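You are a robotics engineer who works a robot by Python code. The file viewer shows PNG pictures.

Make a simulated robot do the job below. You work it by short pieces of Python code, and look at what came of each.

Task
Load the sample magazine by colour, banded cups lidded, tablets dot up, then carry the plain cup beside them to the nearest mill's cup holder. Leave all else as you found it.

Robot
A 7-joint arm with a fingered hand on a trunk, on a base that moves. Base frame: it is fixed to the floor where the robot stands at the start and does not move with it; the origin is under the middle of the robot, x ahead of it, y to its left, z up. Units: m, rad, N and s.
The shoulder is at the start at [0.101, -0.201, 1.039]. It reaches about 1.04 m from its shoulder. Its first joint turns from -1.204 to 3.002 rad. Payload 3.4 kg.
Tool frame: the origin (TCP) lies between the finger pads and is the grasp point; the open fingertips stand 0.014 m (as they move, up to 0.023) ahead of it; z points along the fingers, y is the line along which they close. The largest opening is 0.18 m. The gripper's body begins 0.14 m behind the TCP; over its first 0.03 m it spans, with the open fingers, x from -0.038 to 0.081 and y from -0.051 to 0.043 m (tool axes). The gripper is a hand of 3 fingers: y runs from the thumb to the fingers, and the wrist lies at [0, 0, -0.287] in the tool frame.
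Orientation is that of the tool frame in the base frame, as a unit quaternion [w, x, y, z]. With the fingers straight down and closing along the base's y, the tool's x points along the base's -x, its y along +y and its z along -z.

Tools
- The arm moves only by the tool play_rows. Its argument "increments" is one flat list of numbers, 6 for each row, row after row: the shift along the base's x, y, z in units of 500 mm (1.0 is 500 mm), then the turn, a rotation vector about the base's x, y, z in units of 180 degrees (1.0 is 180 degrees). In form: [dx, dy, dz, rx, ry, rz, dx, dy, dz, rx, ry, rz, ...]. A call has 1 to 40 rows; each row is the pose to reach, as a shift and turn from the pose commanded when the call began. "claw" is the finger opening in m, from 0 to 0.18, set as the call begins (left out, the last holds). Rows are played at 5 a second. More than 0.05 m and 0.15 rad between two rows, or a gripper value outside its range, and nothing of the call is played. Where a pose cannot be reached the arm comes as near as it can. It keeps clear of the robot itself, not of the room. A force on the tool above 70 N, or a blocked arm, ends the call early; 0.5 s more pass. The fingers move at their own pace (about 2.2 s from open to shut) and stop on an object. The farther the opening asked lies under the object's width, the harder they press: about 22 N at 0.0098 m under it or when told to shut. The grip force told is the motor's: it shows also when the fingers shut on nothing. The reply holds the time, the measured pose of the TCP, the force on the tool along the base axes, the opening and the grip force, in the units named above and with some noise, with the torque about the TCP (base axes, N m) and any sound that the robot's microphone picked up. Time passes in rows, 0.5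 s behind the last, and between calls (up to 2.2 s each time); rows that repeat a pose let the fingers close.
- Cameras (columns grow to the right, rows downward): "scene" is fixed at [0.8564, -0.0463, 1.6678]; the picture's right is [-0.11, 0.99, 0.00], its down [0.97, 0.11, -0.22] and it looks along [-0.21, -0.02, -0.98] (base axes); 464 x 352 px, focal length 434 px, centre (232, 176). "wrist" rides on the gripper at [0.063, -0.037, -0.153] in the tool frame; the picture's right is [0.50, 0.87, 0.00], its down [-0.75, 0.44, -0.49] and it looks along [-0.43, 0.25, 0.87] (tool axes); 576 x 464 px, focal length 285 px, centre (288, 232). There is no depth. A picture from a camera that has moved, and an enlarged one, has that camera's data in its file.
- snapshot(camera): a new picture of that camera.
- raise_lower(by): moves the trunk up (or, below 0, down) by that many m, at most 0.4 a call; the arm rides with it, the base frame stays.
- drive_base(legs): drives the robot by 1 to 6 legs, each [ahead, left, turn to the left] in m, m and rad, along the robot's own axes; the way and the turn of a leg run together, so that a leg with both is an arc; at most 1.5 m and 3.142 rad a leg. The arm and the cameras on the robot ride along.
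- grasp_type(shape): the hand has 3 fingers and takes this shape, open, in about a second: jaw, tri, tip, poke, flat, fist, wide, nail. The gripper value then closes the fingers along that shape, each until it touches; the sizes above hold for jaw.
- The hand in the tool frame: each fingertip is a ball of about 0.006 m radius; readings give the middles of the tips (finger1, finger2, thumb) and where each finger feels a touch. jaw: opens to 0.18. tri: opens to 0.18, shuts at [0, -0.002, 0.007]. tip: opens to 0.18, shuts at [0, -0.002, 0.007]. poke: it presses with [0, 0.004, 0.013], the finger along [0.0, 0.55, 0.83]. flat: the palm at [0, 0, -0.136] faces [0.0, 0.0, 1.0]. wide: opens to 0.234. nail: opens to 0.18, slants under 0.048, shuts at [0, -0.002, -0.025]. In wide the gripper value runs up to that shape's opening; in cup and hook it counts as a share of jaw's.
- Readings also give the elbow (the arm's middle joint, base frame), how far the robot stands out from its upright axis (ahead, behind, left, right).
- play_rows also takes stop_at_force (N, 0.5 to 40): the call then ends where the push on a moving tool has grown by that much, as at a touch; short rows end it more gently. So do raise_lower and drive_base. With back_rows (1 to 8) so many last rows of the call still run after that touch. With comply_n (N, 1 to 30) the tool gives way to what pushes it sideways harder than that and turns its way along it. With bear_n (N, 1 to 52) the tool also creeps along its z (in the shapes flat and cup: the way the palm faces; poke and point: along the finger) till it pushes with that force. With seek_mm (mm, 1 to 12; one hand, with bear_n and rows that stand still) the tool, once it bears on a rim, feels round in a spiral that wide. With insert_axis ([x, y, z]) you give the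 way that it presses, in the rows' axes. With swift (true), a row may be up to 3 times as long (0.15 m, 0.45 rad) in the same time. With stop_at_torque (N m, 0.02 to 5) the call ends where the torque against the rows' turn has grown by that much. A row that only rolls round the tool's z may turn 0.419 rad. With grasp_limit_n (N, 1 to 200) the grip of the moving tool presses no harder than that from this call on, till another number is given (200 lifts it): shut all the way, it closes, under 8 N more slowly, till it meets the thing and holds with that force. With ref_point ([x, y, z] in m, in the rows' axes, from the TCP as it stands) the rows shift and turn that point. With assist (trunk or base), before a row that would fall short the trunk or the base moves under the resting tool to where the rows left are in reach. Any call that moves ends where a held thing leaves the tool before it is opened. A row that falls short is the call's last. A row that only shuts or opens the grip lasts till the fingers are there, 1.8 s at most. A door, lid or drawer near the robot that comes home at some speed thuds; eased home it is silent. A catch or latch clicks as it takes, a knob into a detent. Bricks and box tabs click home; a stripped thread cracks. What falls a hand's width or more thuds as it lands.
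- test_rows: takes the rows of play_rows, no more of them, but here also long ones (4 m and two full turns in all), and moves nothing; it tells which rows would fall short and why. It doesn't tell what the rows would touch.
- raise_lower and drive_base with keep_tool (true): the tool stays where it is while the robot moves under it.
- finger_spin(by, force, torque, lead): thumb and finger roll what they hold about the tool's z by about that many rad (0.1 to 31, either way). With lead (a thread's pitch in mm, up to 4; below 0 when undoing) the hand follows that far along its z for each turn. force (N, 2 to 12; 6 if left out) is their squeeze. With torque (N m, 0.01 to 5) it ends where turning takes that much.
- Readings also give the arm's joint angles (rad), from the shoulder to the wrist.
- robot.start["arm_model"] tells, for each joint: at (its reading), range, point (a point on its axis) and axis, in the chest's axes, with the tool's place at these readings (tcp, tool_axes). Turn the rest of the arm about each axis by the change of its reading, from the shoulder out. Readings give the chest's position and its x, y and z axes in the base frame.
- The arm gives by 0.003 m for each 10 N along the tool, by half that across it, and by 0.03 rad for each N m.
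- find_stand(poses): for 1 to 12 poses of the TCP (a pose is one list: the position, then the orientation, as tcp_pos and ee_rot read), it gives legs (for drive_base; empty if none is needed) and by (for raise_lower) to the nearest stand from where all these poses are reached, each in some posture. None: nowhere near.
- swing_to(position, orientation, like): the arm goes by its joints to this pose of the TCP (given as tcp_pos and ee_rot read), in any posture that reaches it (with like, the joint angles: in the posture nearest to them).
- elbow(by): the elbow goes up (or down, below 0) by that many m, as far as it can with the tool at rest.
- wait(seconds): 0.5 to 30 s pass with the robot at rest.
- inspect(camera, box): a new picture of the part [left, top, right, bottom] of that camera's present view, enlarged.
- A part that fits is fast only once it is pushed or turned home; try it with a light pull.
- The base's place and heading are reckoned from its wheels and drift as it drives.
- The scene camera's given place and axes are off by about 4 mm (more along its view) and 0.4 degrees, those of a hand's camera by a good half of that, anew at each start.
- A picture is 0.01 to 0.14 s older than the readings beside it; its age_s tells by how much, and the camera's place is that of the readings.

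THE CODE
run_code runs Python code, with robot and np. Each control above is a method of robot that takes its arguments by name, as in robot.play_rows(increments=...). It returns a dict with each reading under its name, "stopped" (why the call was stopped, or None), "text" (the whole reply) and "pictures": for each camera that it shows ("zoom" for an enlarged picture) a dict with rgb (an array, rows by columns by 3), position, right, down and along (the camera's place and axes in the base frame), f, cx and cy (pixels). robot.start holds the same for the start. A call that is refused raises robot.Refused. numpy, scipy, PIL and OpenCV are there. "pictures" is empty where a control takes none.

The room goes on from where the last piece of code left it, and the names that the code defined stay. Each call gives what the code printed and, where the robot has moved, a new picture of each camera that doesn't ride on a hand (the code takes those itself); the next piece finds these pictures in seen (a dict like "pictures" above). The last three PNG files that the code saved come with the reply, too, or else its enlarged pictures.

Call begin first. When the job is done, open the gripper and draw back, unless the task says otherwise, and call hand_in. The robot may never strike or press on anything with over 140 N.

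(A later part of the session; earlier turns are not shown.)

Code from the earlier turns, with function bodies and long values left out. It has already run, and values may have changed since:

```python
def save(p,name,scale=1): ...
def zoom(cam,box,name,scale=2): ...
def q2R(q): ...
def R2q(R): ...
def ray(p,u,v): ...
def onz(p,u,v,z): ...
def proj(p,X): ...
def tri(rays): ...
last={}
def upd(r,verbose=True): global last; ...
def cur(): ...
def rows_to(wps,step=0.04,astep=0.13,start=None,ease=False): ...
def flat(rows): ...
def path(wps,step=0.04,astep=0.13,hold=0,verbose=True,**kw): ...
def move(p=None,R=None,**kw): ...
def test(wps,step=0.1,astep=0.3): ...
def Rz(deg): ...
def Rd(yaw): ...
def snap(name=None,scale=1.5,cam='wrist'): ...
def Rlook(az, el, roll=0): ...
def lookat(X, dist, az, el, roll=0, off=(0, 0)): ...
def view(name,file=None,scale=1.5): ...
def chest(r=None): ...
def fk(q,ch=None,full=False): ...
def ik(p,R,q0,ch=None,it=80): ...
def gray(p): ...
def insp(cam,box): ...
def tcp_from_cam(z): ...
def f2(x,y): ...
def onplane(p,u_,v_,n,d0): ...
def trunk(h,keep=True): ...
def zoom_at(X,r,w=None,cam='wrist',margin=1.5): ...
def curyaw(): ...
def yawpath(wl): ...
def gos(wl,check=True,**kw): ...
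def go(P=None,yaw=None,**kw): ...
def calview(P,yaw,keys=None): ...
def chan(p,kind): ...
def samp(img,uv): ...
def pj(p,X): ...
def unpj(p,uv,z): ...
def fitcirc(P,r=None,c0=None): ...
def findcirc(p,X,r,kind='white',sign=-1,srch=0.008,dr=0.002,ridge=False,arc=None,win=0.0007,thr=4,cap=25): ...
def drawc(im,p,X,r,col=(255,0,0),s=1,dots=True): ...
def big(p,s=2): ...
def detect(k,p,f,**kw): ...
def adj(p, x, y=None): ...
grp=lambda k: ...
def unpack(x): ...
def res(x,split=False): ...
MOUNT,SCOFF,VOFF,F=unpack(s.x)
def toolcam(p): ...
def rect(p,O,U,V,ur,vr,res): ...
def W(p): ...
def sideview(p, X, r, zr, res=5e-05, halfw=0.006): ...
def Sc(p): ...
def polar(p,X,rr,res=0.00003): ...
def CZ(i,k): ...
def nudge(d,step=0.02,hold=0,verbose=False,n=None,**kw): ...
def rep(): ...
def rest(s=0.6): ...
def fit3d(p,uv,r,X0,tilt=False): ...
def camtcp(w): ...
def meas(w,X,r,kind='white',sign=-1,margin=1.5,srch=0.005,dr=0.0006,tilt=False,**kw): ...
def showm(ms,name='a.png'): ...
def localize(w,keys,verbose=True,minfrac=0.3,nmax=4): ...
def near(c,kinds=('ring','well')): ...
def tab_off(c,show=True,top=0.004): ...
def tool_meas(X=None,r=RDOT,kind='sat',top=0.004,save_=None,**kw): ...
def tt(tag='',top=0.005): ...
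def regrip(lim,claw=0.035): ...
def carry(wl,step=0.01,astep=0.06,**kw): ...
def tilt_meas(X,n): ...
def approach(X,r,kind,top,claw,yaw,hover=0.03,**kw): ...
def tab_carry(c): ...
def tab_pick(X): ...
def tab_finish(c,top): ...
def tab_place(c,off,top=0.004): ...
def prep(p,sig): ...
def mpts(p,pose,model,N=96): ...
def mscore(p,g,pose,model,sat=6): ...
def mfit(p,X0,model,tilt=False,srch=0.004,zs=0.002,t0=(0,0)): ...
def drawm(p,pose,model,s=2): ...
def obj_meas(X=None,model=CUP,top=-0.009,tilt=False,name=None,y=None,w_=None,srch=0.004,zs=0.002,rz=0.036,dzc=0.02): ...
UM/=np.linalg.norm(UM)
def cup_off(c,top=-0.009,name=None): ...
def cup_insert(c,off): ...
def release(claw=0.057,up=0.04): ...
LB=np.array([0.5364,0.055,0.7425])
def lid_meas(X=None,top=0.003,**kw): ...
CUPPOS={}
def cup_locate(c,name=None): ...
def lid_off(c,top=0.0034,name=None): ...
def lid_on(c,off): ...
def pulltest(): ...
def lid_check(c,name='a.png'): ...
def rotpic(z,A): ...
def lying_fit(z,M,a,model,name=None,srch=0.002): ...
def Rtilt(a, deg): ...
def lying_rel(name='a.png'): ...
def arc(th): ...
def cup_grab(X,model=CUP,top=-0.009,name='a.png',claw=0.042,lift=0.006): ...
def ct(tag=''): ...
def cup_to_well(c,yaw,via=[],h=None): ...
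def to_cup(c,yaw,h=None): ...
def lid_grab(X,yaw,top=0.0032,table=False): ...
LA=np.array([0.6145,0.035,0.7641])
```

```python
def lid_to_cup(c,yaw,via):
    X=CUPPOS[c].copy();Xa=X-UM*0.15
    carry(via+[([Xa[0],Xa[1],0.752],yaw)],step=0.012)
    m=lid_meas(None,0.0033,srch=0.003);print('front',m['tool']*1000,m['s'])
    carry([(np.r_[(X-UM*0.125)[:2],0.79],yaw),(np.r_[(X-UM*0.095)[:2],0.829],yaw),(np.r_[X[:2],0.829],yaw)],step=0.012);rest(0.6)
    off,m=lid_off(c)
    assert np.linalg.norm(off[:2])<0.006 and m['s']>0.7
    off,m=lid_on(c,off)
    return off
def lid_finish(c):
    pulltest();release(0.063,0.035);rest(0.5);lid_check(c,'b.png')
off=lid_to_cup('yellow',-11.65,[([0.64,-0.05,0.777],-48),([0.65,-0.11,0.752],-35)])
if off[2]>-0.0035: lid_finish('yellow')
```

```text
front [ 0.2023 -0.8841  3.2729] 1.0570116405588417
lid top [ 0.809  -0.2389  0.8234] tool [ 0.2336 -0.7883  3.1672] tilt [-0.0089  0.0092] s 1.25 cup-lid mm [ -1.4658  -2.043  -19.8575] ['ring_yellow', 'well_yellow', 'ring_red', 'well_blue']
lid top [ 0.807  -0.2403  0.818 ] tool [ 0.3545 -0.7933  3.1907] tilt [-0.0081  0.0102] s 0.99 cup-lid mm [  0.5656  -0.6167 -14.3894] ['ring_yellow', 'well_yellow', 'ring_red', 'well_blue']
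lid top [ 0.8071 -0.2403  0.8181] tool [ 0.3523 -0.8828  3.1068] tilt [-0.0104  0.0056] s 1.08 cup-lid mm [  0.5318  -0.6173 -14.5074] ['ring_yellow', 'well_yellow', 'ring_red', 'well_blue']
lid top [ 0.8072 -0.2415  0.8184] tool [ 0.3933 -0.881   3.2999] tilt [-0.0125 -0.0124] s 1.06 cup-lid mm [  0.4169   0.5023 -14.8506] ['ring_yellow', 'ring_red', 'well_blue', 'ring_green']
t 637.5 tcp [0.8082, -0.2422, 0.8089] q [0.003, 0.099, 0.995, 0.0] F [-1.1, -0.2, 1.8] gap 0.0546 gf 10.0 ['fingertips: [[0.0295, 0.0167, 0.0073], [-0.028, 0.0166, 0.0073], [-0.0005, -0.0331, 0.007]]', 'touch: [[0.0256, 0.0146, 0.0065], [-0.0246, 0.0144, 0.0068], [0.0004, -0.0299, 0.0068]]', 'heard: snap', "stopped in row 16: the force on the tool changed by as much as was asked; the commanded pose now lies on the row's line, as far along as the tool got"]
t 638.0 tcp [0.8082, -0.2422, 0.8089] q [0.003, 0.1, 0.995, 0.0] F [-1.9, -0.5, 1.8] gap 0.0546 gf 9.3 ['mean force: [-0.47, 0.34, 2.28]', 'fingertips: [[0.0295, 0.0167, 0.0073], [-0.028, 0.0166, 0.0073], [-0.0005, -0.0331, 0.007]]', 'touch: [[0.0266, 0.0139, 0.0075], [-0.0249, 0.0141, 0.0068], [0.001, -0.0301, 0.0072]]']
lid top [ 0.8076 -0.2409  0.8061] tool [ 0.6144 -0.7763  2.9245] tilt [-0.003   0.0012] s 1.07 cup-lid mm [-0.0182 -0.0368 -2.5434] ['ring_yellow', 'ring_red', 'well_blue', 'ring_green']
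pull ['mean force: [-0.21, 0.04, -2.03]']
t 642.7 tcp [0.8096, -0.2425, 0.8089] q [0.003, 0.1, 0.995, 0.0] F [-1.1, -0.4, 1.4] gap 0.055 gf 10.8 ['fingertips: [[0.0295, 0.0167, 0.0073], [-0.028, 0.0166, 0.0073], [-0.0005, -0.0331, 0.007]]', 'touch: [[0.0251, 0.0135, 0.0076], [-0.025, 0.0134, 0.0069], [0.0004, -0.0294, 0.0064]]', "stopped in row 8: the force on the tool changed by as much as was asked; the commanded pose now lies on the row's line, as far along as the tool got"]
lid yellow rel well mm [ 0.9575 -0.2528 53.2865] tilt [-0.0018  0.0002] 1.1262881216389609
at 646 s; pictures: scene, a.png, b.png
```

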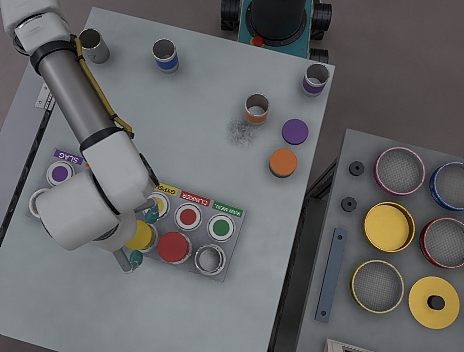

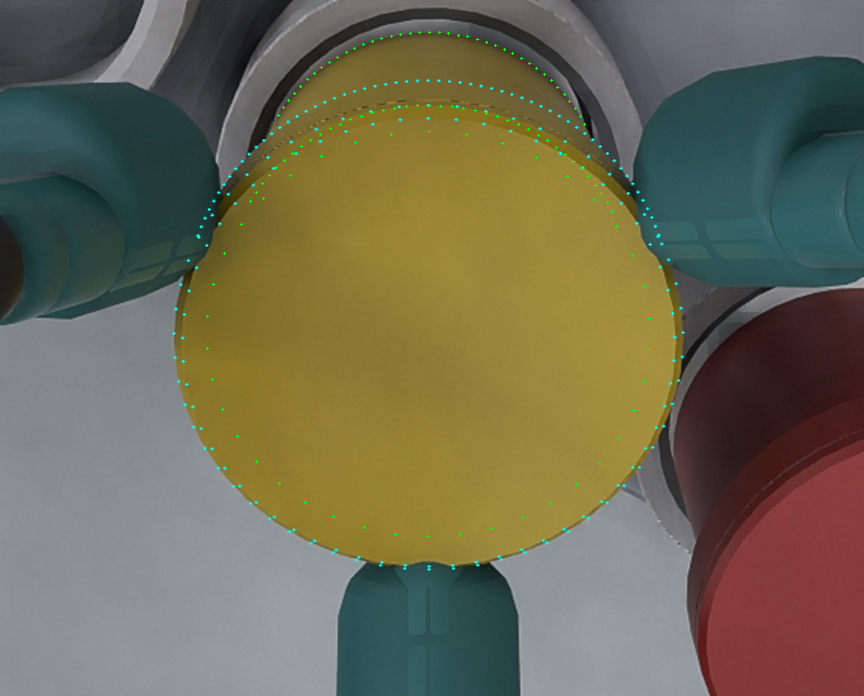

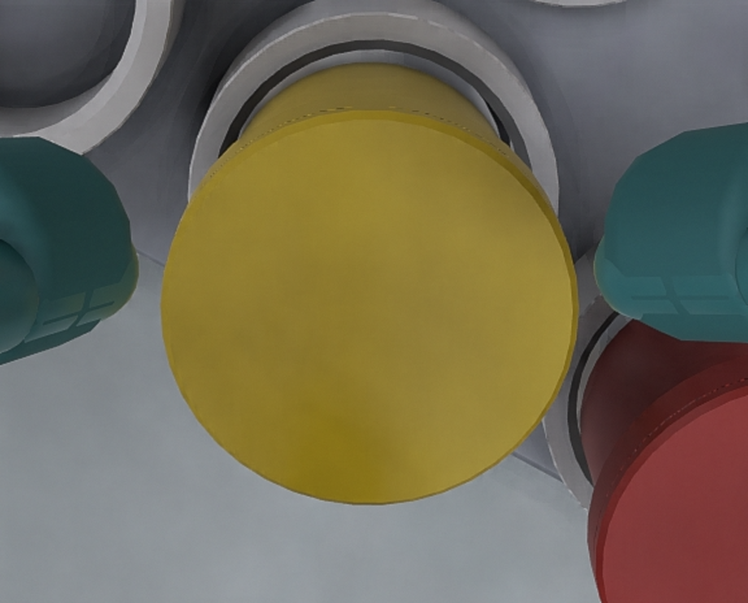

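```python
m=lid_grab(LA-[0,0,0.0109],12)
p_,_=cur()
o=m['off']
carry([([LB[0]-o[0],LB[1]-o[1],p_[2]],12),([LB[0]-o[0],LB[1]-o[1],0.7314+0.0109+0.0033+0.005],12)],step=0.008);rest(0.5)
m=lid_meas(None,0.0033,srch=0.002,name='a.png');print(m['X'],LB)
nudge(np.r_[(LB-m['X'])[:2],0],hold=1)
nudge([0,0,-0.009],step=0.001,stop_at_force=2.5,verbose=True)
release(0.068,0.035);rest(0.5)
m=lid_meas([LB[0],LB[1],0.7423],tilt=True,name='b.png');print(m['X'],m['tilt']);LBo=m['X']
```

```text
hover [0.6148 0.0346 0.7529] [  1.1637  -1.1517 -34.0261] 1.2991362510806772
   err [ 0.6612 -0.9403 -6.0017] 1.2403979992934628
   err [-0.4371 -0.1015 -0.7474] 1.2907696373440678
   err [-0.1752  0.5587  0.1722] 1.3802373642520172
t 658.0 tcp [0.6156, 0.033, 0.757] q [0.0, -0.103, 0.995, 0.0] F [-0.3, 0.5, -0.2] gap 0.0555 gf 11.6 ['mean force: [0.23, -0.01, 0.01]', 'fingertips: [[0.0289, 0.0166, 0.007], [-0.0277, 0.0172, 0.0073], [-0.0001, -0.0321, 0.0062]]', 'touch: [[0.0266, 0.0152, 0.0078], [-0.0247, 0.0151, 0.0067], [-0.0001, -0.0283, 0.0062]]']
held [0.9265 0.5845 2.6706] [-0.0074  0.0128] 1.4069444058223846
t 659.1 tcp [0.6156, 0.0328, 0.7644] q [0.0, -0.103, 0.995, 0.0] F [0.0, -0.1, 0.1] gap 0.0555 gf 11.5 ['fingertips: [[0.0289, 0.0166, 0.007], [-0.0277, 0.0172, 0.0073], [-0.0001, -0.0321, 0.0062]]', 'touch: [[0.0259, 0.0146, 0.0072], [-0.0246, 0.0155, 0.0069], [-0.0001, -0.0285, 0.0062]]']
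[0.5361 0.0571 0.7466] [0.5364 0.055  0.7425]
t 665.7 tcp [0.5376, 0.0535, 0.7446] q [0.0, -0.103, 0.995, 0.001] F [1.0, 0.4, 1.1] gap 0.0555 gf 10.3 ['fingertips: [[0.0289, 0.0166, 0.007], [-0.0277, 0.0172, 0.0073], [-0.0001, -0.0321, 0.0062]]', 'touch: [[0.026, 0.0156, 0.0073], [-0.025, 0.0159, 0.0067], [-0.0002, -0.0276, 0.0055]]', "stopped in row 9: the force on the tool changed by as much as was asked; the commanded pose now lies on the row's line, as far along as the tool got"]
[0.5356 0.0553 0.7419] [-0.0042 -0.0055]
at 669 s; pictures: scene, a.png, b.png
```

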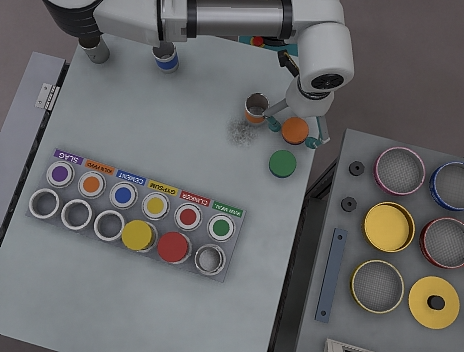

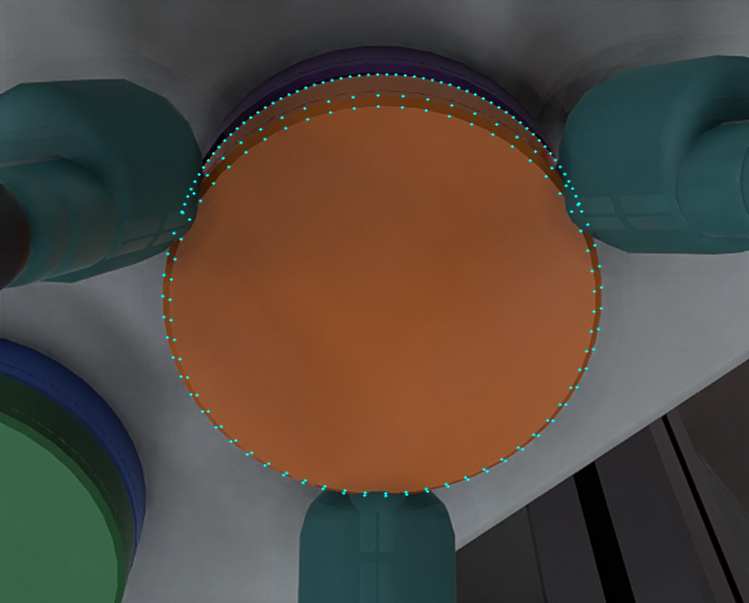

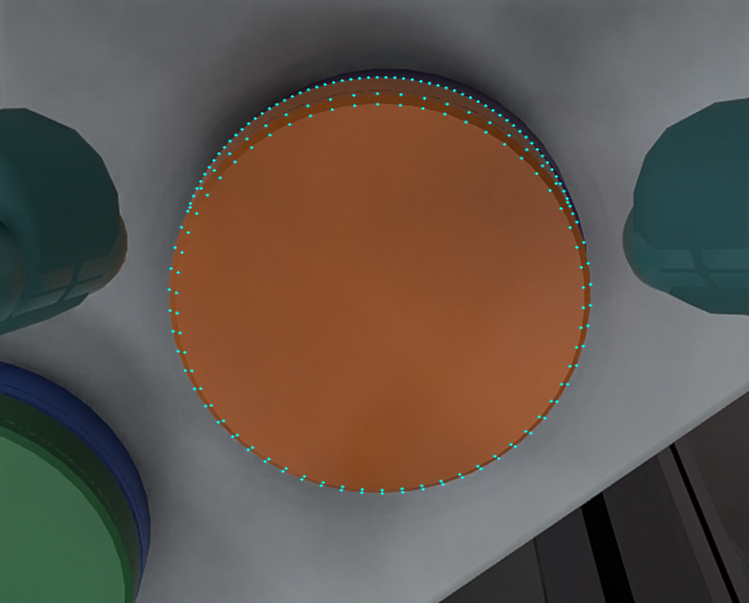

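```python
m=lid_grab(LA-[0,0,0.0218],-48)
p_,_=cur()
off=lid_to_cup('green',48.35,[([p_[0],p_[1],0.762],-48),([0.66,-0.03,0.76],0)])
if off[2]>-0.0035: lid_finish('green')
```

```text
hover [0.6142 0.0353 0.7414] [ -0.4571  -0.6302 -33.3231] 1.0983662191711727
   err [-1.056   0.4056 -4.383 ] 1.1042743962631245
   err [ 0.8253 -0.5571 -0.9088] 1.0974492701821186
   err [-0.0686  0.2909  0.2591] 1.1185307819566954
t 681.2 tcp [0.6149, 0.0347, 0.7451] q [-0.003, 0.406, 0.914, 0.0] F [-0.1, -0.9, 0.5] gap 0.0559 gf 11.2 ['mean force: [0.09, 0.05, -0.05]', 'fingertips: [[0.0282, 0.0164, 0.0077], [-0.028, 0.0171, 0.0069], [0.0004, -0.0325, 0.0063]]', 'touch: [[0.0263, 0.0149, 0.0063], [-0.0256, 0.0153, 0.0074], [0.0013, -0.0279, 0.0062]]']
held [0.521  0.5608 2.5879] [0.0008 0.0114] 1.1030141759308836
t 682.5 tcp [0.6137, 0.0335, 0.7533] q [-0.003, 0.406, 0.914, 0.001] F [-0.2, -0.1, 0.0] gap 0.0559 gf 11.5 ['fingertips: [[0.0282, 0.0164, 0.0077], [-0.028, 0.0171, 0.0069], [0.0004, -0.0325, 0.0063]]', 'touch: [[0.026, 0.0151, 0.0081], [-0.0242, 0.0156, 0.0073], [0.0016, -0.0282, 0.0063]]']
front [ 0.7161 -0.0528  2.3786] 0.8072554829694781
lid top [ 0.8338 -0.0972  0.8253] tool [ 0.4112 -0.5706  2.9153] tilt [-0.0046 -0.0211] s 1.37 cup-lid mm [  3.1918   0.1597 -21.6494] ['ring_green', 'ring_red']
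lid top [ 0.8368 -0.0964  0.8176] tool [ 0.3235 -0.3881  2.8882] tilt [-0.004 -0.025] s 1.25 cup-lid mm [  0.2148  -0.6203 -13.9311] ['ring_green', 'ring_red']
lid top [ 0.8372 -0.098   0.818 ] tool [ 0.3774 -0.414   2.795 ] tilt [-0.0023 -0.0208] s 1.12 cup-lid mm [ -0.1808   0.9808 -14.3223] ['ring_green', 'ring_red']
lid top [ 0.8371 -0.0968  0.8179] tool [ 0.3182 -0.3901  2.8457] tilt [-0.0036 -0.0259] s 1.21 cup-lid mm [ -0.0857  -0.1898 -14.2602] ['ring_green', 'ring_red']
t 702.6 tcp [0.8385, -0.0979, 0.8087] q [0.003, -0.413, 0.911, 0.001] F [-1.3, -1.1, 2.5] gap 0.0558 gf 11.6 ['fingertips: [[0.0299, 0.0166, 0.0065], [-0.0278, 0.0158, 0.0064], [0.0001, -0.0328, 0.0059]]', 'touch: [[0.0263, 0.0145, 0.0066], [-0.0253, 0.0141, 0.0071], [0.0007, -0.0293, 0.0061]]', 'heard: snap', "stopped in row 16: the force on the tool changed by as much as was asked; the commanded pose now lies on the row's line, as far along as the tool got"]
t 703.1 tcp [0.8383, -0.098, 0.8088] q [0.003, -0.413, 0.911, 0.001] F [0.4, 0.3, 0.7] gap 0.0558 gf 11.9 ['mean force: [0.28, -1.26, 1.9]', 'fingertips: [[0.0299, 0.0166, 0.0065], [-0.0278, 0.0158, 0.0064], [0.0001, -0.0328, 0.0059]]', 'touch: [[0.0264, 0.0144, 0.0058], [-0.0256, 0.0143, 0.0068], [0.0004, -0.0289, 0.0057]]']
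lid top [ 0.837  -0.0969  0.8062] tool [ 0.2116 -0.5019  2.358 ] tilt [-0.0038 -0.0083] s 1.03 cup-lid mm [ 0.0896 -0.1202 -2.5315] ['ring_green', 'ring_red']
pull ['mean force: [-0.17, 0.29, -2.02]']
t 707.7 tcp [0.8387, -0.0966, 0.8079] q [0.003, -0.413, 0.911, 0.001] F [0.7, 1.2, 2.3] gap 0.056 gf 12.2 ['fingertips: [[0.0299, 0.0166, 0.0065], [-0.0282, 0.0166, 0.006], [0.0001, -0.0328, 0.0059]]', 'touch: [[0.0269, 0.0144, 0.006], [-0.0248, 0.0136, 0.006], [0.0013, -0.0288, 0.0062]]', "stopped in row 8: the force on the tool changed by as much as was asked; the commanded pose now lies on the row's line, as far along as the tool got"]
lid green rel well mm [ 0.6884  0.153  53.3342] tilt [-0.003  -0.0081] 1.2120696353813638
at 711 s; pictures: scene, a.png, b.png
```

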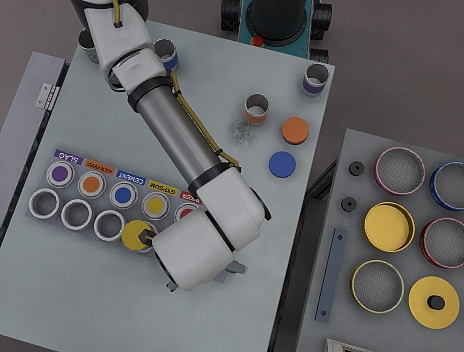

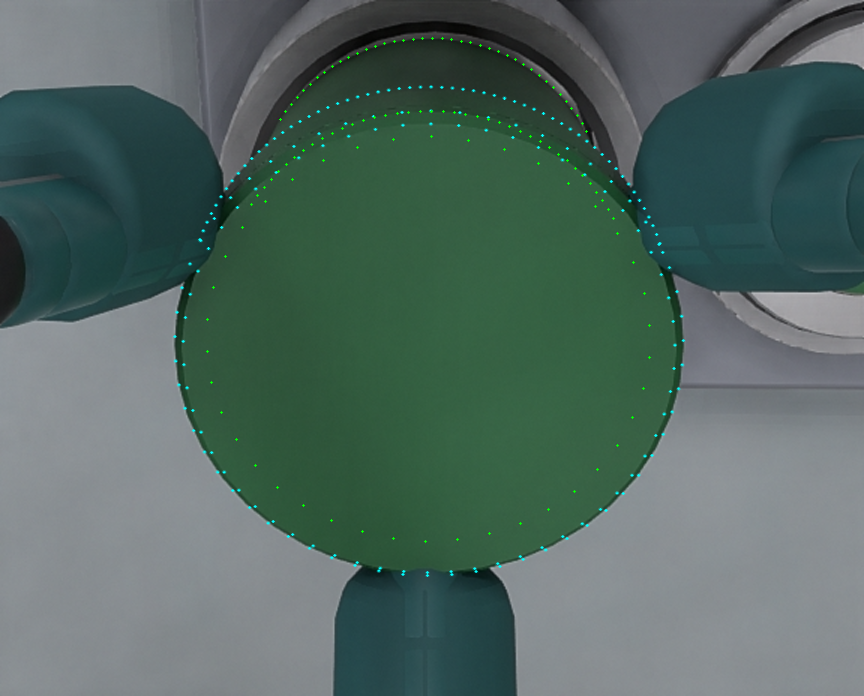

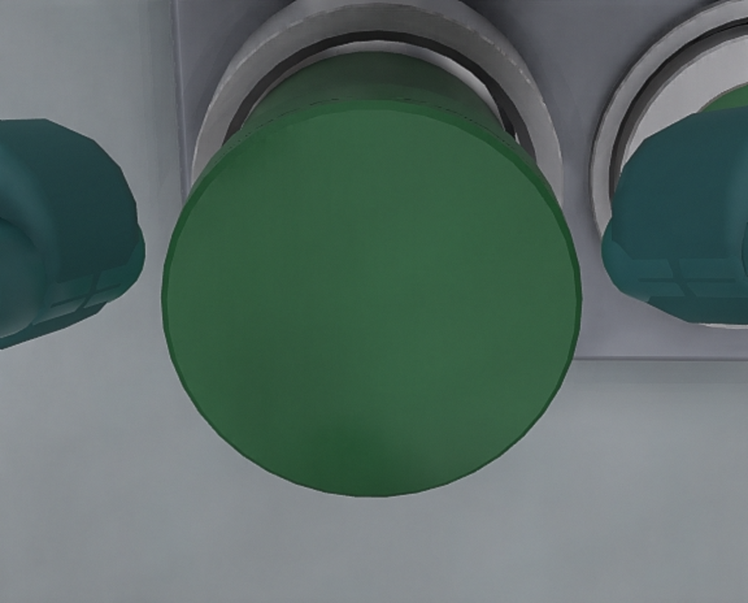

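```python
m=to_cup('blue',-11.65,0.46)
```

```text
[1.321, 1.11, -2.119, 2.302, 0.909, -1.119, 0.019] [0.2549, -0.533, 1.2881]
hover [ 0.4012 -0.2498  0.7935] [ -3.9157   0.5274 -32.7983] 1.6016149011110348
   err [1.0318 0.3637 1.4125] 1.520692735055052
   err [-0.0915 -0.7148 -0.1036] 1.5474807866794142
t 728.6 tcp [0.4015, -0.2504, 0.7829] q [0.001, 0.102, 0.995, -0.001] F [0.2, 0.9, 0.2] gap 0.0479 gf 13.5 ['mean force: [0.0, -0.05, 0.07]', 'fingertips: [[0.024, 0.0143, 0.0073], [-0.0247, 0.0146, 0.0065], [0.0003, -0.0291, 0.0058]]', 'touch: [[0.0206, 0.0117, 0.0072], [-0.0219, 0.0139, 0.0072], [0.0002, -0.0252, 0.0051]]']
held [-0.1195 -0.3638 -9.3513] [0.0039 0.0143] 1.5202787043821908
t 730.0 tcp [0.4017, -0.2512, 0.7897] q [0.001, 0.102, 0.995, -0.002] F [-0.5, -0.5, -2.3] gap 0.0479 gf 12.7 ['fingertips: [[0.024, 0.0143, 0.0073], [-0.0247, 0.0146, 0.0065], [0.0003, -0.0291, 0.0058]]', 'touch: [[0.0212, 0.0117, 0.0064], [-0.0226, 0.0135, 0.0067], [0.0002, -0.0249, 0.0056]]']
at 730 s; pictures: scene, a.png
```

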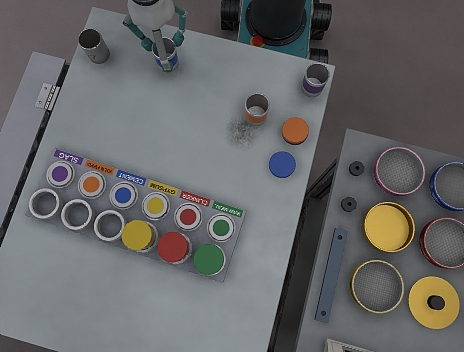

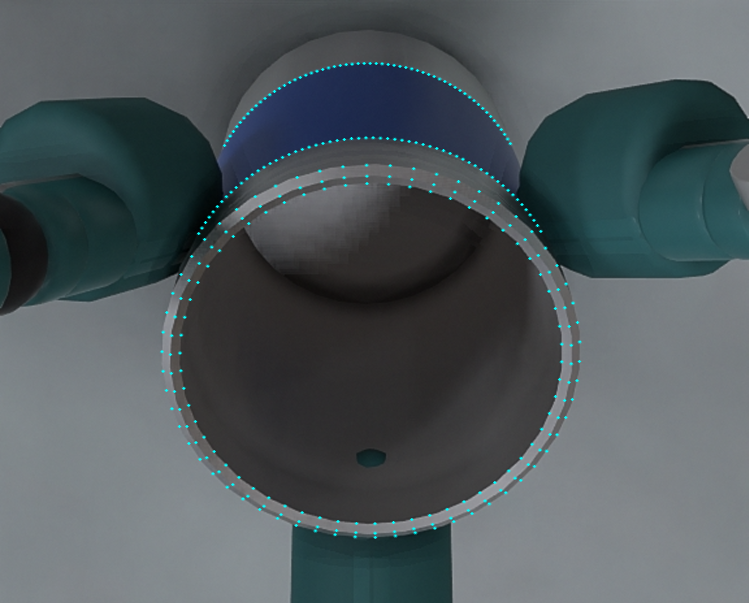

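```python
nudge([0,0,0.002])
cup_to_well('blue',-11.65,via=[(0.58,-0.27,-11.65)],h=0.24)
```

```text
start 730.5 [-0.1205 -0.3642 -9.3503] [0.0036 0.0147] gap 0.0479 gf 13.5 [[0.024, 0.0143, 0.0073], [-0.0247, 0.0146, 0.0065], [0.0003, -0.0291, 0.0058]] None
front 739.4 [-0.1043 -1.4204 -9.444 ] [ 0.0006 -0.003 ] gap 0.0484 gf 13.9 [[0.0253, 0.0133, 0.0054], [-0.0251, 0.0127, 0.0061], [0.0003, -0.0291, 0.0058]] None
[1.784, 0.654, -1.756, 1.216, 1.674, -1.459, -0.822] [-0.24, 0.302]
cup top [ 0.7923 -0.3114  0.8338] tilt [-0.0001 -0.0027] s 1.57 foot off mm [-0.1566 -1.7578 -8.5668] ['ring_blue', 'ring_yellow', 'well_orange', 'ring_red']
cup top [ 0.7923 -0.3135  0.828 ] tilt [ 0.0032 -0.006 ] s 1.58 foot off mm [ 0.0749  0.0627 -2.7394] ['ring_blue', 'ring_yellow', 'well_orange', 'ring_red']
t 751.0 tcp [0.792, -0.3138, 0.7944] q [0.001, 0.098, 0.995, 0.001] F [0.0, 0.4, 0.5] gap 0.0481 gf 14.5 ['fingertips: [[0.0252, 0.012, 0.0054], [-0.0251, 0.0127, 0.0061], [0.0001, -0.0295, 0.007]]', 'touch: [[0.0225, 0.0106, 0.0064], [-0.022, 0.0107, 0.006], [0.0004, -0.026, 0.0063]]', "stopped in row 20: the force on the tool changed by as much as was asked; the commanded pose now lies on the row's line, as far along as the tool got"]
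t 751.5 tcp [0.792, -0.3138, 0.7944] q [0.001, 0.098, 0.995, 0.001] F [-0.1, -0.5, 0.0] gap 0.0484 gf 14.4 ['mean force: [0.25, 0.23, 0.32]', 'fingertips: [[0.0252, 0.012, 0.0054], [-0.0251, 0.0127, 0.0061], [0.0001, -0.0295, 0.007]]', 'touch: [[0.0216, 0.0102, 0.0053], [-0.022, 0.0111, 0.0057], [-0.0002, -0.0256, 0.0061]]']
cup top [ 0.7916 -0.3135  0.8039] tilt [ 0.0002 -0.008 ] s 1.48 foot off mm [ 0.5439 -0.0029 21.3844] ['ring_blue', 'ring_yellow', 'well_orange', 'ring_red']
cup blue [ 0.7918 -0.3132  0.8037] rel well [-0.356  -0.2107 50.8884] 1.4531101583993162 ['ring_blue', 'well_blue', 'ring_yellow', 'well_orange']
at 755 s; pictures: scene, a.png, b.png
```

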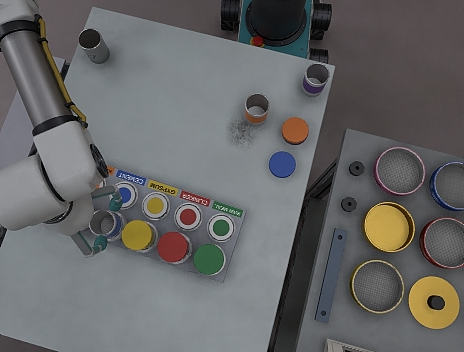

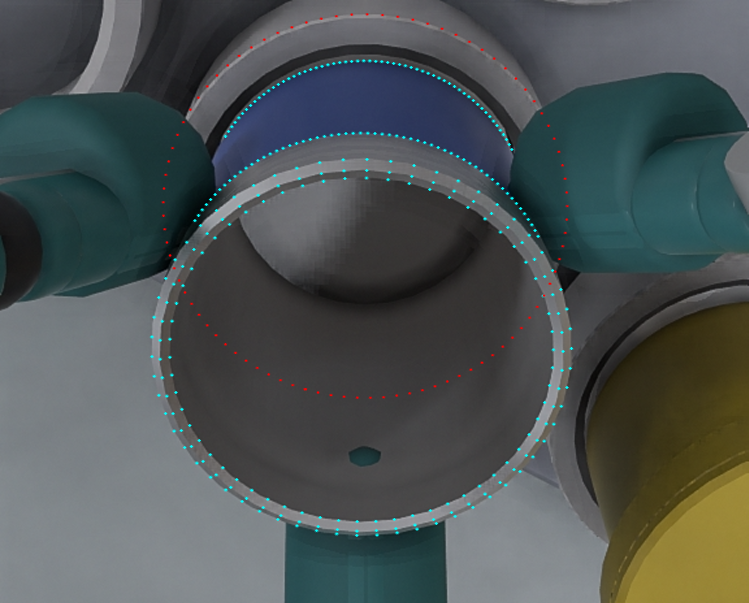

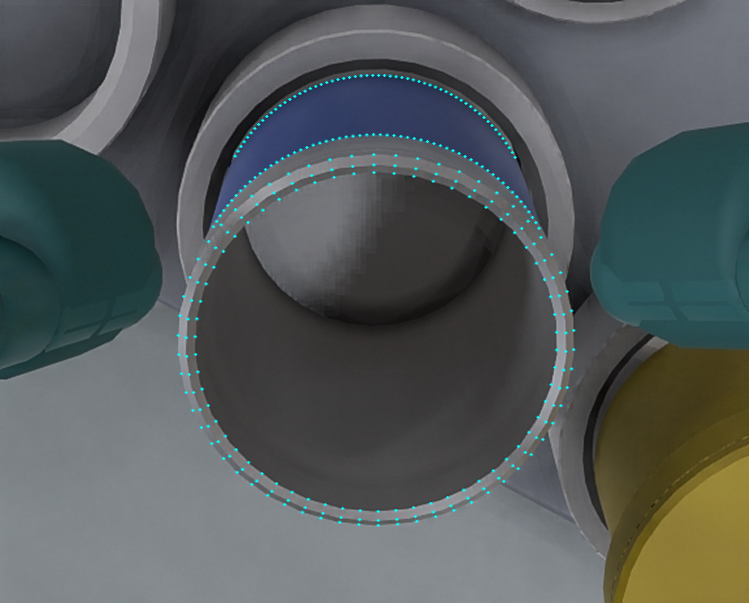

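```python
m=lid_grab(np.array([0.6145,0.035,0.7314]),-48,top=0.0033,table=True)
p_,_=cur()
off=lid_to_cup('blue',-11.65,[([p_[0],p_[1],0.752],-48),([0.645,-0.05,0.752],-48),([0.65,-0.11,0.752],-35)])
if off[2]>-0.0035: lid_finish('blue')
```

```text
hover [0.6145 0.0361 0.7316] [ -0.7083  -2.1776 -32.6138] 1.1133270889033378
   err [ 0.1021 -1.2631 -5.4693] 1.1510739066722055
t 765.2 tcp [0.6142, 0.0341, 0.7348] q [-0.001, 0.409, 0.913, -0.001] F [0.3, 0.2, 0.7] gap 0.0699 gf 0.1 ['fingertips: [[0.0355, 0.0209, 0.0068], [-0.0361, 0.0208, 0.0068], [-0.0002, -0.0417, 0.0084]]', 'touch: [-, [-0.0371, 0.0212, 0.0148], -]', "stopped in row 8: the force on the tool changed by as much as was asked; the commanded pose now lies on the row's line, as far along as the tool got"]
t 767.7 tcp [0.6143, 0.0341, 0.7346] q [-0.001, 0.409, 0.913, -0.001] F [0.1, -1.0, 0.0] gap 0.0545 gf 8.3 ['mean force: [-0.03, -0.13, 0.35]', 'fingertips: [[0.0284, 0.0165, 0.0073], [-0.029, 0.0159, 0.0068], [0.0003, -0.0322, 0.0069]]', 'touch: [[0.0256, 0.0147, 0.0067], [-0.0241, 0.0141, 0.0071], [0.0016, -0.028, 0.0075]]']
held [0.3609 0.4829 3.1928] [-0.0019  0.0129] 1.040742696293065
t 768.9 tcp [0.6151, 0.0346, 0.7415] q [-0.001, 0.408, 0.913, -0.001] F [0.0, -0.2, 0.2] gap 0.0545 gf 8.6 ['fingertips: [[0.0284, 0.0165, 0.0073], [-0.029, 0.0159, 0.0068], [0.0003, -0.0322, 0.0069]]', 'touch: [[0.0263, 0.0149, 0.0067], [-0.0254, 0.0138, 0.0069], [0.0007, -0.0276, 0.0074]]']
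front [0.4475 0.2401 3.1649] 0.9653082674322557
lid top [ 0.7934 -0.3112  0.8238] tool [ 0.555  -0.0682  2.7953] tilt [-0.0094  0.0016] s 1.20 cup-lid mm [ -1.6079  -1.982  -20.1432] ['ring_blue', 'well_blue', 'ring_yellow', 'well_orange']
lid top [ 0.7913 -0.3139  0.8186] tool [0.289  0.074  3.0612] tilt [-0.0144  0.0013] s 0.99 cup-lid mm [  0.4689   0.7011 -14.9238] ['ring_blue', 'ring_yellow', 'well_orange', 'ring_red']
lid top [ 0.7919 -0.3124  0.8183] tool [0.2147 0.1035 3.286 ] tilt [-0.0164 -0.0018] s 1.10 cup-lid mm [ -0.1094  -0.7643 -14.6906] ['ring_blue', 'well_blue', 'ring_yellow', 'well_orange']
lid top [ 0.7919 -0.3124  0.8184] tool [0.2125 0.0876 3.2442] tilt [-0.0153 -0.0042] s 1.09 cup-lid mm [ -0.1064  -0.7252 -14.7061] ['ring_blue', 'well_blue', 'ring_yellow', 'well_orange']
t 790.5 tcp [0.7911, -0.3148, 0.8086] q [0.002, 0.101, 0.995, 0.001] F [0.3, 0.2, 3.3] gap 0.0553 gf 10.4 ['fingertips: [[0.0291, 0.0151, 0.0064], [-0.0276, 0.0156, 0.0068], [-0.0002, -0.032, 0.0056]]', 'touch: [[0.0255, 0.0141, 0.0065], [-0.0251, 0.0145, 0.0065], [0.0004, -0.0288, 0.0057]]', 'heard: snap']
t 791.0 tcp [0.7911, -0.3148, 0.8086] q [0.002, 0.101, 0.995, 0.001] F [-0.3, -0.2, 3.3] gap 0.0553 gf 11.1 ['mean force: [-0.01, 0.04, 3.29]', 'fingertips: [[0.0291, 0.0151, 0.0064], [-0.0276, 0.0156, 0.0068], [-0.0002, -0.032, 0.0056]]', 'touch: [[0.0262, 0.0131, 0.0077], [-0.0253, 0.0134, 0.0068], [0.0009, -0.0291, 0.0059]]']
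lid top [ 0.7917 -0.3131  0.806 ] tool [0.2693 0.2309 2.325 ] tilt [-0.0073  0.0007] s 0.94 cup-lid mm [ 0.1396 -0.0916 -2.3736] ['ring_blue', 'ring_yellow', 'well_orange', 'ring_red']
pull ['mean force: [0.03, 0.46, -1.97]']
t 795.2 tcp [0.7917, -0.3161, 0.8086] q [0.002, 0.101, 0.995, 0.0] F [0.4, -0.9, 1.7] gap 0.0556 gf 9.6 ['fingertips: [[0.0288, 0.016, 0.0067], [-0.0288, 0.0162, 0.0062], [-0.0002, -0.032, 0.0056]]', 'touch: [[0.026, 0.014, 0.0075], [-0.025, 0.0142, 0.0064], [0.0011, -0.0294, 0.005]]', "stopped in row 7: the force on the tool changed by as much as was asked; the commanded pose now lies on the row's line, as far along as the tool got"]
lid blue rel well mm [-0.2387 -0.1337 53.1836] tilt [-0.0076  0.0109] 1.0750874749886532
at 799 s; pictures: scene, a.png, b.png
```

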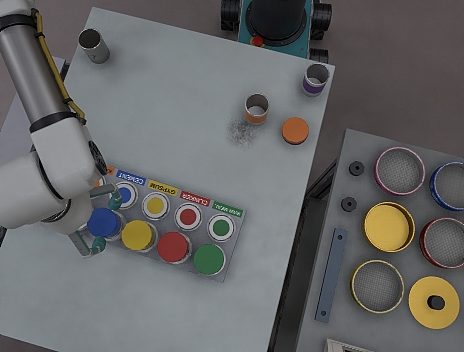

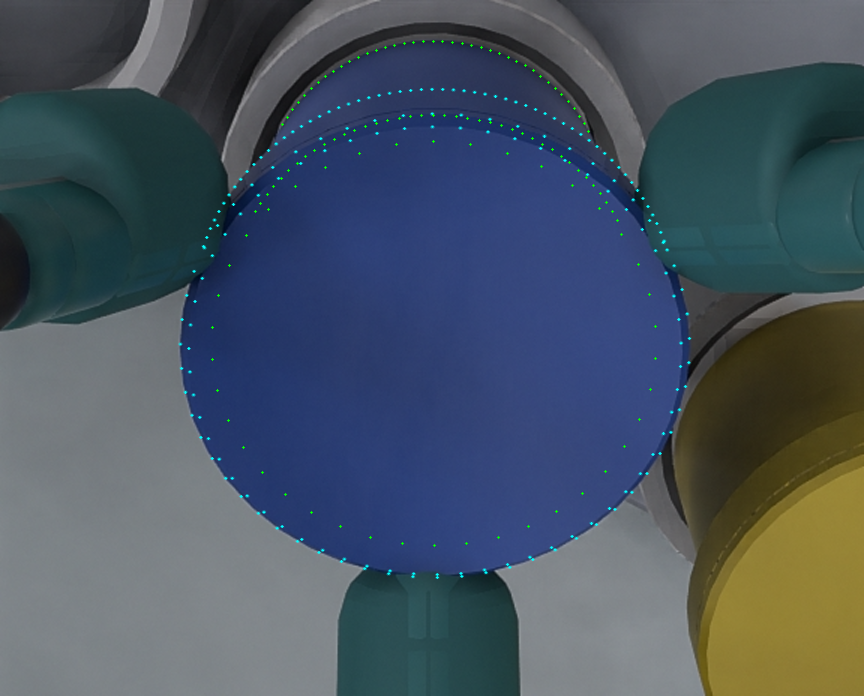

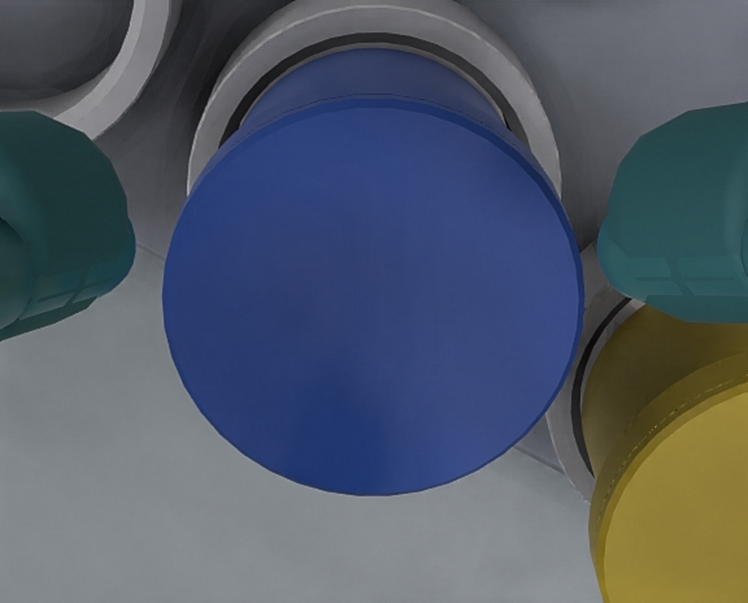

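```python
m=to_cup('orange',-11.65,None)
nudge([0,0,0.001])
cup_to_well('orange',-11.65,via=[(0.56,-0.2,-11.65)],h=None)
```

```text
[1.878, 0.59, -1.82, 2.278, 1.58, -1.363, 0.302] [0.4417, -0.3884, 1.1847]
hover [ 0.5072 -0.035   0.7925] [ -2.7946   0.534  -30.7219] 1.4689781550007333
   err [-1.1004  0.2067 -1.2458] 1.5174513839392734
   err [-0.8858  0.9329 -0.3752] 1.5138950675809544
   err [ 0.5083 -0.1761 -0.3569] 1.4537039937802285
t 812.2 tcp [0.5066, -0.0354, 0.7831] q [0.0, 0.101, 0.995, 0.001] F [0.6, -0.6, 0.0] gap 0.0472 gf 12.7 ['mean force: [0.12, -0.03, -0.09]', 'fingertips: [[0.0248, 0.015, 0.0076], [-0.0247, 0.0163, 0.0064], [0.0002, -0.0286, 0.006]]', 'touch: [[0.0216, 0.0133, 0.007], [-0.0221, 0.0143, 0.0076], [0.0002, -0.0241, 0.0054]]']
held [-0.2784  0.8439 -9.2261] [-0.0007  0.0076] 1.6016490393905465
t 813.0 tcp [0.5059, -0.0357, 0.7862] q [0.0, 0.101, 0.995, 0.001] F [0.0, 1.1, -1.7] gap 0.0472 gf 12.2 ['fingertips: [[0.0248, 0.015, 0.0076], [-0.0247, 0.0163, 0.0064], [-0.0002, -0.0263, 0.0062]]', 'touch: [[0.0225, 0.0131, 0.0061], [-0.0223, 0.0144, 0.0068], [-0.0004, -0.0241, 0.0062]]']
start 813.4 [-0.2788  0.8493 -9.2222] [-0.0003  0.0088] gap 0.0472 gf 11.6 [[0.0248, 0.015, 0.0076], [-0.0247, 0.0163, 0.0064], [-0.0002, -0.0263, 0.0062]] None
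front 821.1 [-0.3076  0.8835 -9.1046] [0.0003 0.0005] gap 0.0468 gf 10.8 [[0.0251, 0.017, 0.0071], [-0.0247, 0.0163, 0.0064], [-0.0002, -0.0263, 0.0062]] None
[1.845, 0.747, -1.873, 1.208, 1.733, -1.415, -0.934] [-0.243, 0.3]
cup top [ 0.7776 -0.3831  0.8309] tilt [-0.0008  0.0079] s 1.57 foot off mm [-0.3576 -1.5642 -5.6596] ['ring_orange', 'ring_blue', 'well_purple', 'ring_yellow']
cup top [ 0.7781 -0.3842  0.8291] tilt [-0.0002  0.008 ] s 1.55 foot off mm [-0.8108 -0.3775 -3.8748] ['ring_orange', 'ring_blue', 'well_purple', 'ring_yellow']
cup top [ 0.7769 -0.3839  0.8279] tilt [-0.      0.0081] s 1.58 foot off mm [ 0.412  -0.699  -2.6847] ['ring_orange', 'ring_blue', 'well_purple', 'ring_yellow']
cup top [ 0.7773 -0.3851  0.8284] tilt [-0.0002  0.0094] s 1.57 foot off mm [-0.0686  0.6078 -3.1793] ['ring_orange', 'ring_blue', 'well_purple', 'ring_yellow']
t 834.5 tcp [0.776, -0.3881, 0.7949] q [-0.001, 0.101, 0.995, -0.001] F [-1.2, 1.1, -0.4] gap 0.0468 gf 11.2 ['fingertips: [[0.0237, 0.0154, 0.0078], [-0.0254, 0.0168, 0.0071], [-0.0002, -0.0263, 0.0062]]', 'touch: [[0.0216, 0.0142, 0.0066], [-0.0213, 0.0153, 0.0067], [0.0005, -0.0229, 0.0064]]', "stopped in row 21: the force on the tool changed by as much as was asked; the commanded pose now lies on the row's line, as far along as the tool got"]
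t 835.0 tcp [0.776, -0.388, 0.7948] q [-0.001, 0.101, 0.995, -0.001] F [-0.2, -0.2, -0.2] gap 0.0469 gf 12.1 ['mean force: [-0.53, -0.1, 0.04]', 'fingertips: [[0.0237, 0.0154, 0.0078], [-0.0251, 0.0152, 0.0077], [-0.0002, -0.0263, 0.0062]]', 'touch: [[0.0208, 0.0138, 0.0074], [-0.022, 0.0152, 0.0069], [0.0, -0.0231, 0.006]]']
cup top [ 0.7775 -0.3851  0.8038] tilt [ 0.0019 -0.0016] s 1.51 foot off mm [-0.076  -0.2017 21.4969] ['ring_orange', 'ring_blue', 'well_purple', 'ring_yellow']
cup orange [ 0.7777 -0.3852  0.8037] rel well [ 0.3881  0.0172 50.9279] 1.4174064908133237 ['ring_orange', 'well_orange', 'ring_blue', 'well_purple']
at 839 s; pictures: scene, a.png, b.png
```

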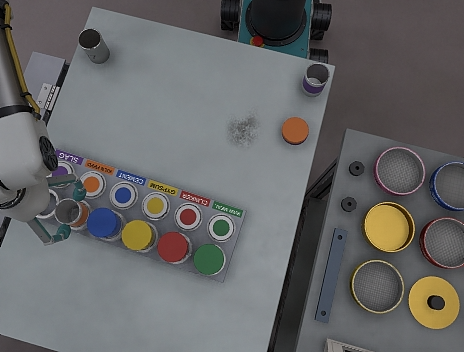

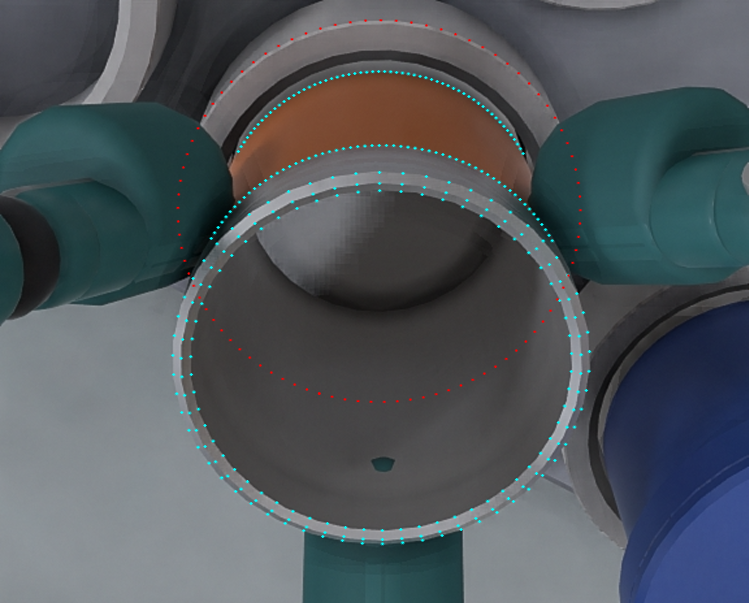

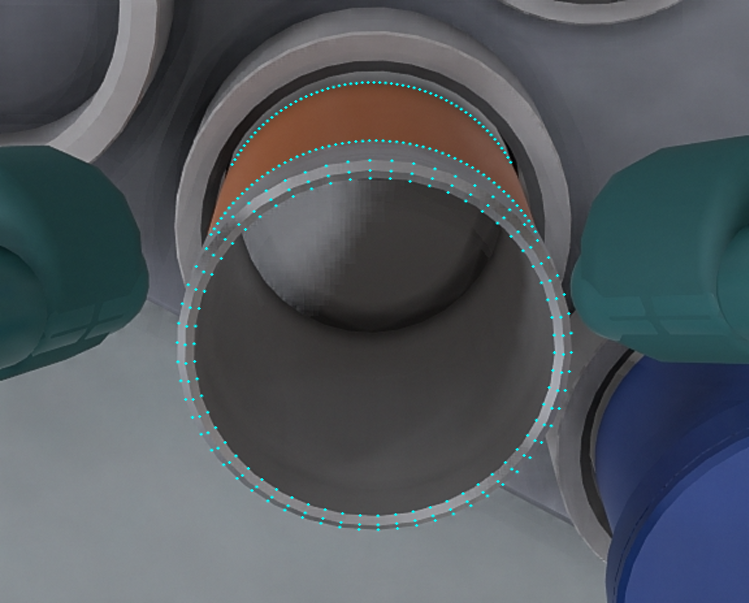

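```python
m=lid_grab(np.array([0.5362,0.055,0.7423]),-11.65)
p_,_=cur()
off=lid_to_cup('orange',-11.65,[([0.56,-0.05,0.753],-11.65)])
if off[2]>-0.0035: lid_finish('orange')
```

```text
hover [0.5358 0.0557 0.7414] [ -0.7638  -1.9327 -33.3555] 1.3956767097888634
   err [ 0.8657  0.0961 -5.1777] 1.306734170012268
   err [ 1.2545  0.7604 -0.2115] 1.4344680139387698
   err [ 0.0341 -0.5938  0.4878] 1.4162768802428602
t 851.8 tcp [0.5369, 0.0547, 0.7442] q [0.003, 0.1, 0.995, 0.001] F [-0.3, -0.2, 0.1] gap 0.0548 gf 9.5 ['mean force: [0.05, -0.12, -0.04]', 'fingertips: [[0.0275, 0.0176, 0.0063], [-0.029, 0.0172, 0.0062], [-0.0003, -0.0327, 0.007]]', 'touch: [[0.0252, 0.0151, 0.0069], [-0.0264, 0.0148, 0.007], [-0.0002, -0.0283, 0.0067]]']
held [ 0.0587 -0.0354  2.1304] [-0.0125  0.0165] 1.3208050394248383
t 853.0 tcp [0.5348, 0.0551, 0.7534] q [0.003, 0.1, 0.995, 0.001] F [-0.1, -0.4, -0.6] gap 0.0548 gf 9.5 ['fingertips: [[0.0275, 0.0176, 0.0063], [-0.029, 0.0172, 0.0062], [-0.0003, -0.0327, 0.007]]', 'touch: [[0.0252, 0.0154, 0.007], [-0.025, 0.0148, 0.007], [0.0004, -0.028, 0.0067]]']
front [-0.1041  0.2404  2.1826] 1.1775232171158228
lid top [ 0.7801 -0.3833  0.8259] tool [-0.0614  0.3172  1.9533] tilt [-0.002   0.0032] s 1.29 cup-lid mm [ -2.4773  -1.9171 -22.2228] ['ring_orange', 'well_orange', 'ring_blue', 'well_purple']
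lid top [ 0.7769 -0.3846  0.8182] tool [-0.0952  0.3288  1.9762] tilt [-0.0018  0.0043] s 1.07 cup-lid mm [  0.72    -0.5331 -14.483 ] ['ring_orange', 'well_orange', 'ring_blue', 'well_purple']
lid top [ 0.7771 -0.3857  0.8186] tool [-0.0909  0.3109  1.971 ] tilt [-0.0042  0.0044] s 1.05 cup-lid mm [  0.567    0.5533 -14.8701] ['ring_orange', 'ring_blue', 'well_purple', 'ring_yellow']
lid top [ 0.7778 -0.3853  0.8188] tool [-0.173   0.3672  2.0822] tilt [-0.004   0.0056] s 1.14 cup-lid mm [ -0.1403   0.1157 -15.0739] ['ring_orange', 'well_orange', 'ring_blue', 'well_purple']
t 874.6 tcp [0.7774, -0.3869, 0.808] q [0.001, 0.101, 0.995, 0.0] F [-0.2, 0.8, 2.0] gap 0.0553 gf 10.0 ['fingertips: [[0.0275, 0.0176, 0.0063], [-0.0285, 0.017, 0.0058], [-0.0003, -0.0327, 0.007]]', 'touch: [[0.0253, 0.0161, 0.007], [-0.0261, 0.0152, 0.0064], [0.0008, -0.0283, 0.007]]', 'heard: snap', "stopped in row 17: the force on the tool changed by as much as was asked; the commanded pose now lies on the row's line, as far along as the tool got"]
t 875.1 tcp [0.7774, -0.3869, 0.8079] q [0.001, 0.101, 0.995, 0.0] F [-1.5, 0.2, 2.3] gap 0.0553 gf 10.1 ['mean force: [-1.16, -0.3, 2.53]', 'fingertips: [[0.0275, 0.0176, 0.0063], [-0.0285, 0.017, 0.0058], [-0.0003, -0.0327, 0.007]]', 'touch: [[0.0247, 0.0152, 0.0063], [-0.0249, 0.0161, 0.0062], [-0.0001, -0.0273, 0.0065]]']
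lid top [ 0.7777 -0.385   0.8061] tool [0.2814 0.113  1.4827] tilt [-0.0072  0.0008] s 1.07 cup-lid mm [-0.0333 -0.1477 -2.4303] ['ring_orange', 'ring_blue', 'well_purple', 'ring_yellow']
pull ['mean force: [-0.25, -0.1, -2.1]']
t 879.7 tcp [0.7781, -0.3871, 0.8085] q [0.001, 0.101, 0.995, 0.0] F [-0.2, -0.6, 2.9] gap 0.0547 gf 10.5 ['fingertips: [[0.0275, 0.0176, 0.0063], [-0.0279, 0.0174, 0.0072], [-0.0003, -0.0327, 0.007]]', 'touch: [[0.025, 0.0153, 0.007], [-0.0244, 0.0145, 0.0071], [-0.0002, -0.0293, 0.0067]]', "stopped in row 8: the force on the tool changed by as much as was asked; the commanded pose now lies on the row's line, as far along as the tool got"]
lid orange rel well mm [ 0.2736 -0.4424 53.2462] tilt [-0.0054  0.0024] 1.164803898884382
at 883 s; pictures: scene, a.png, b.png
```

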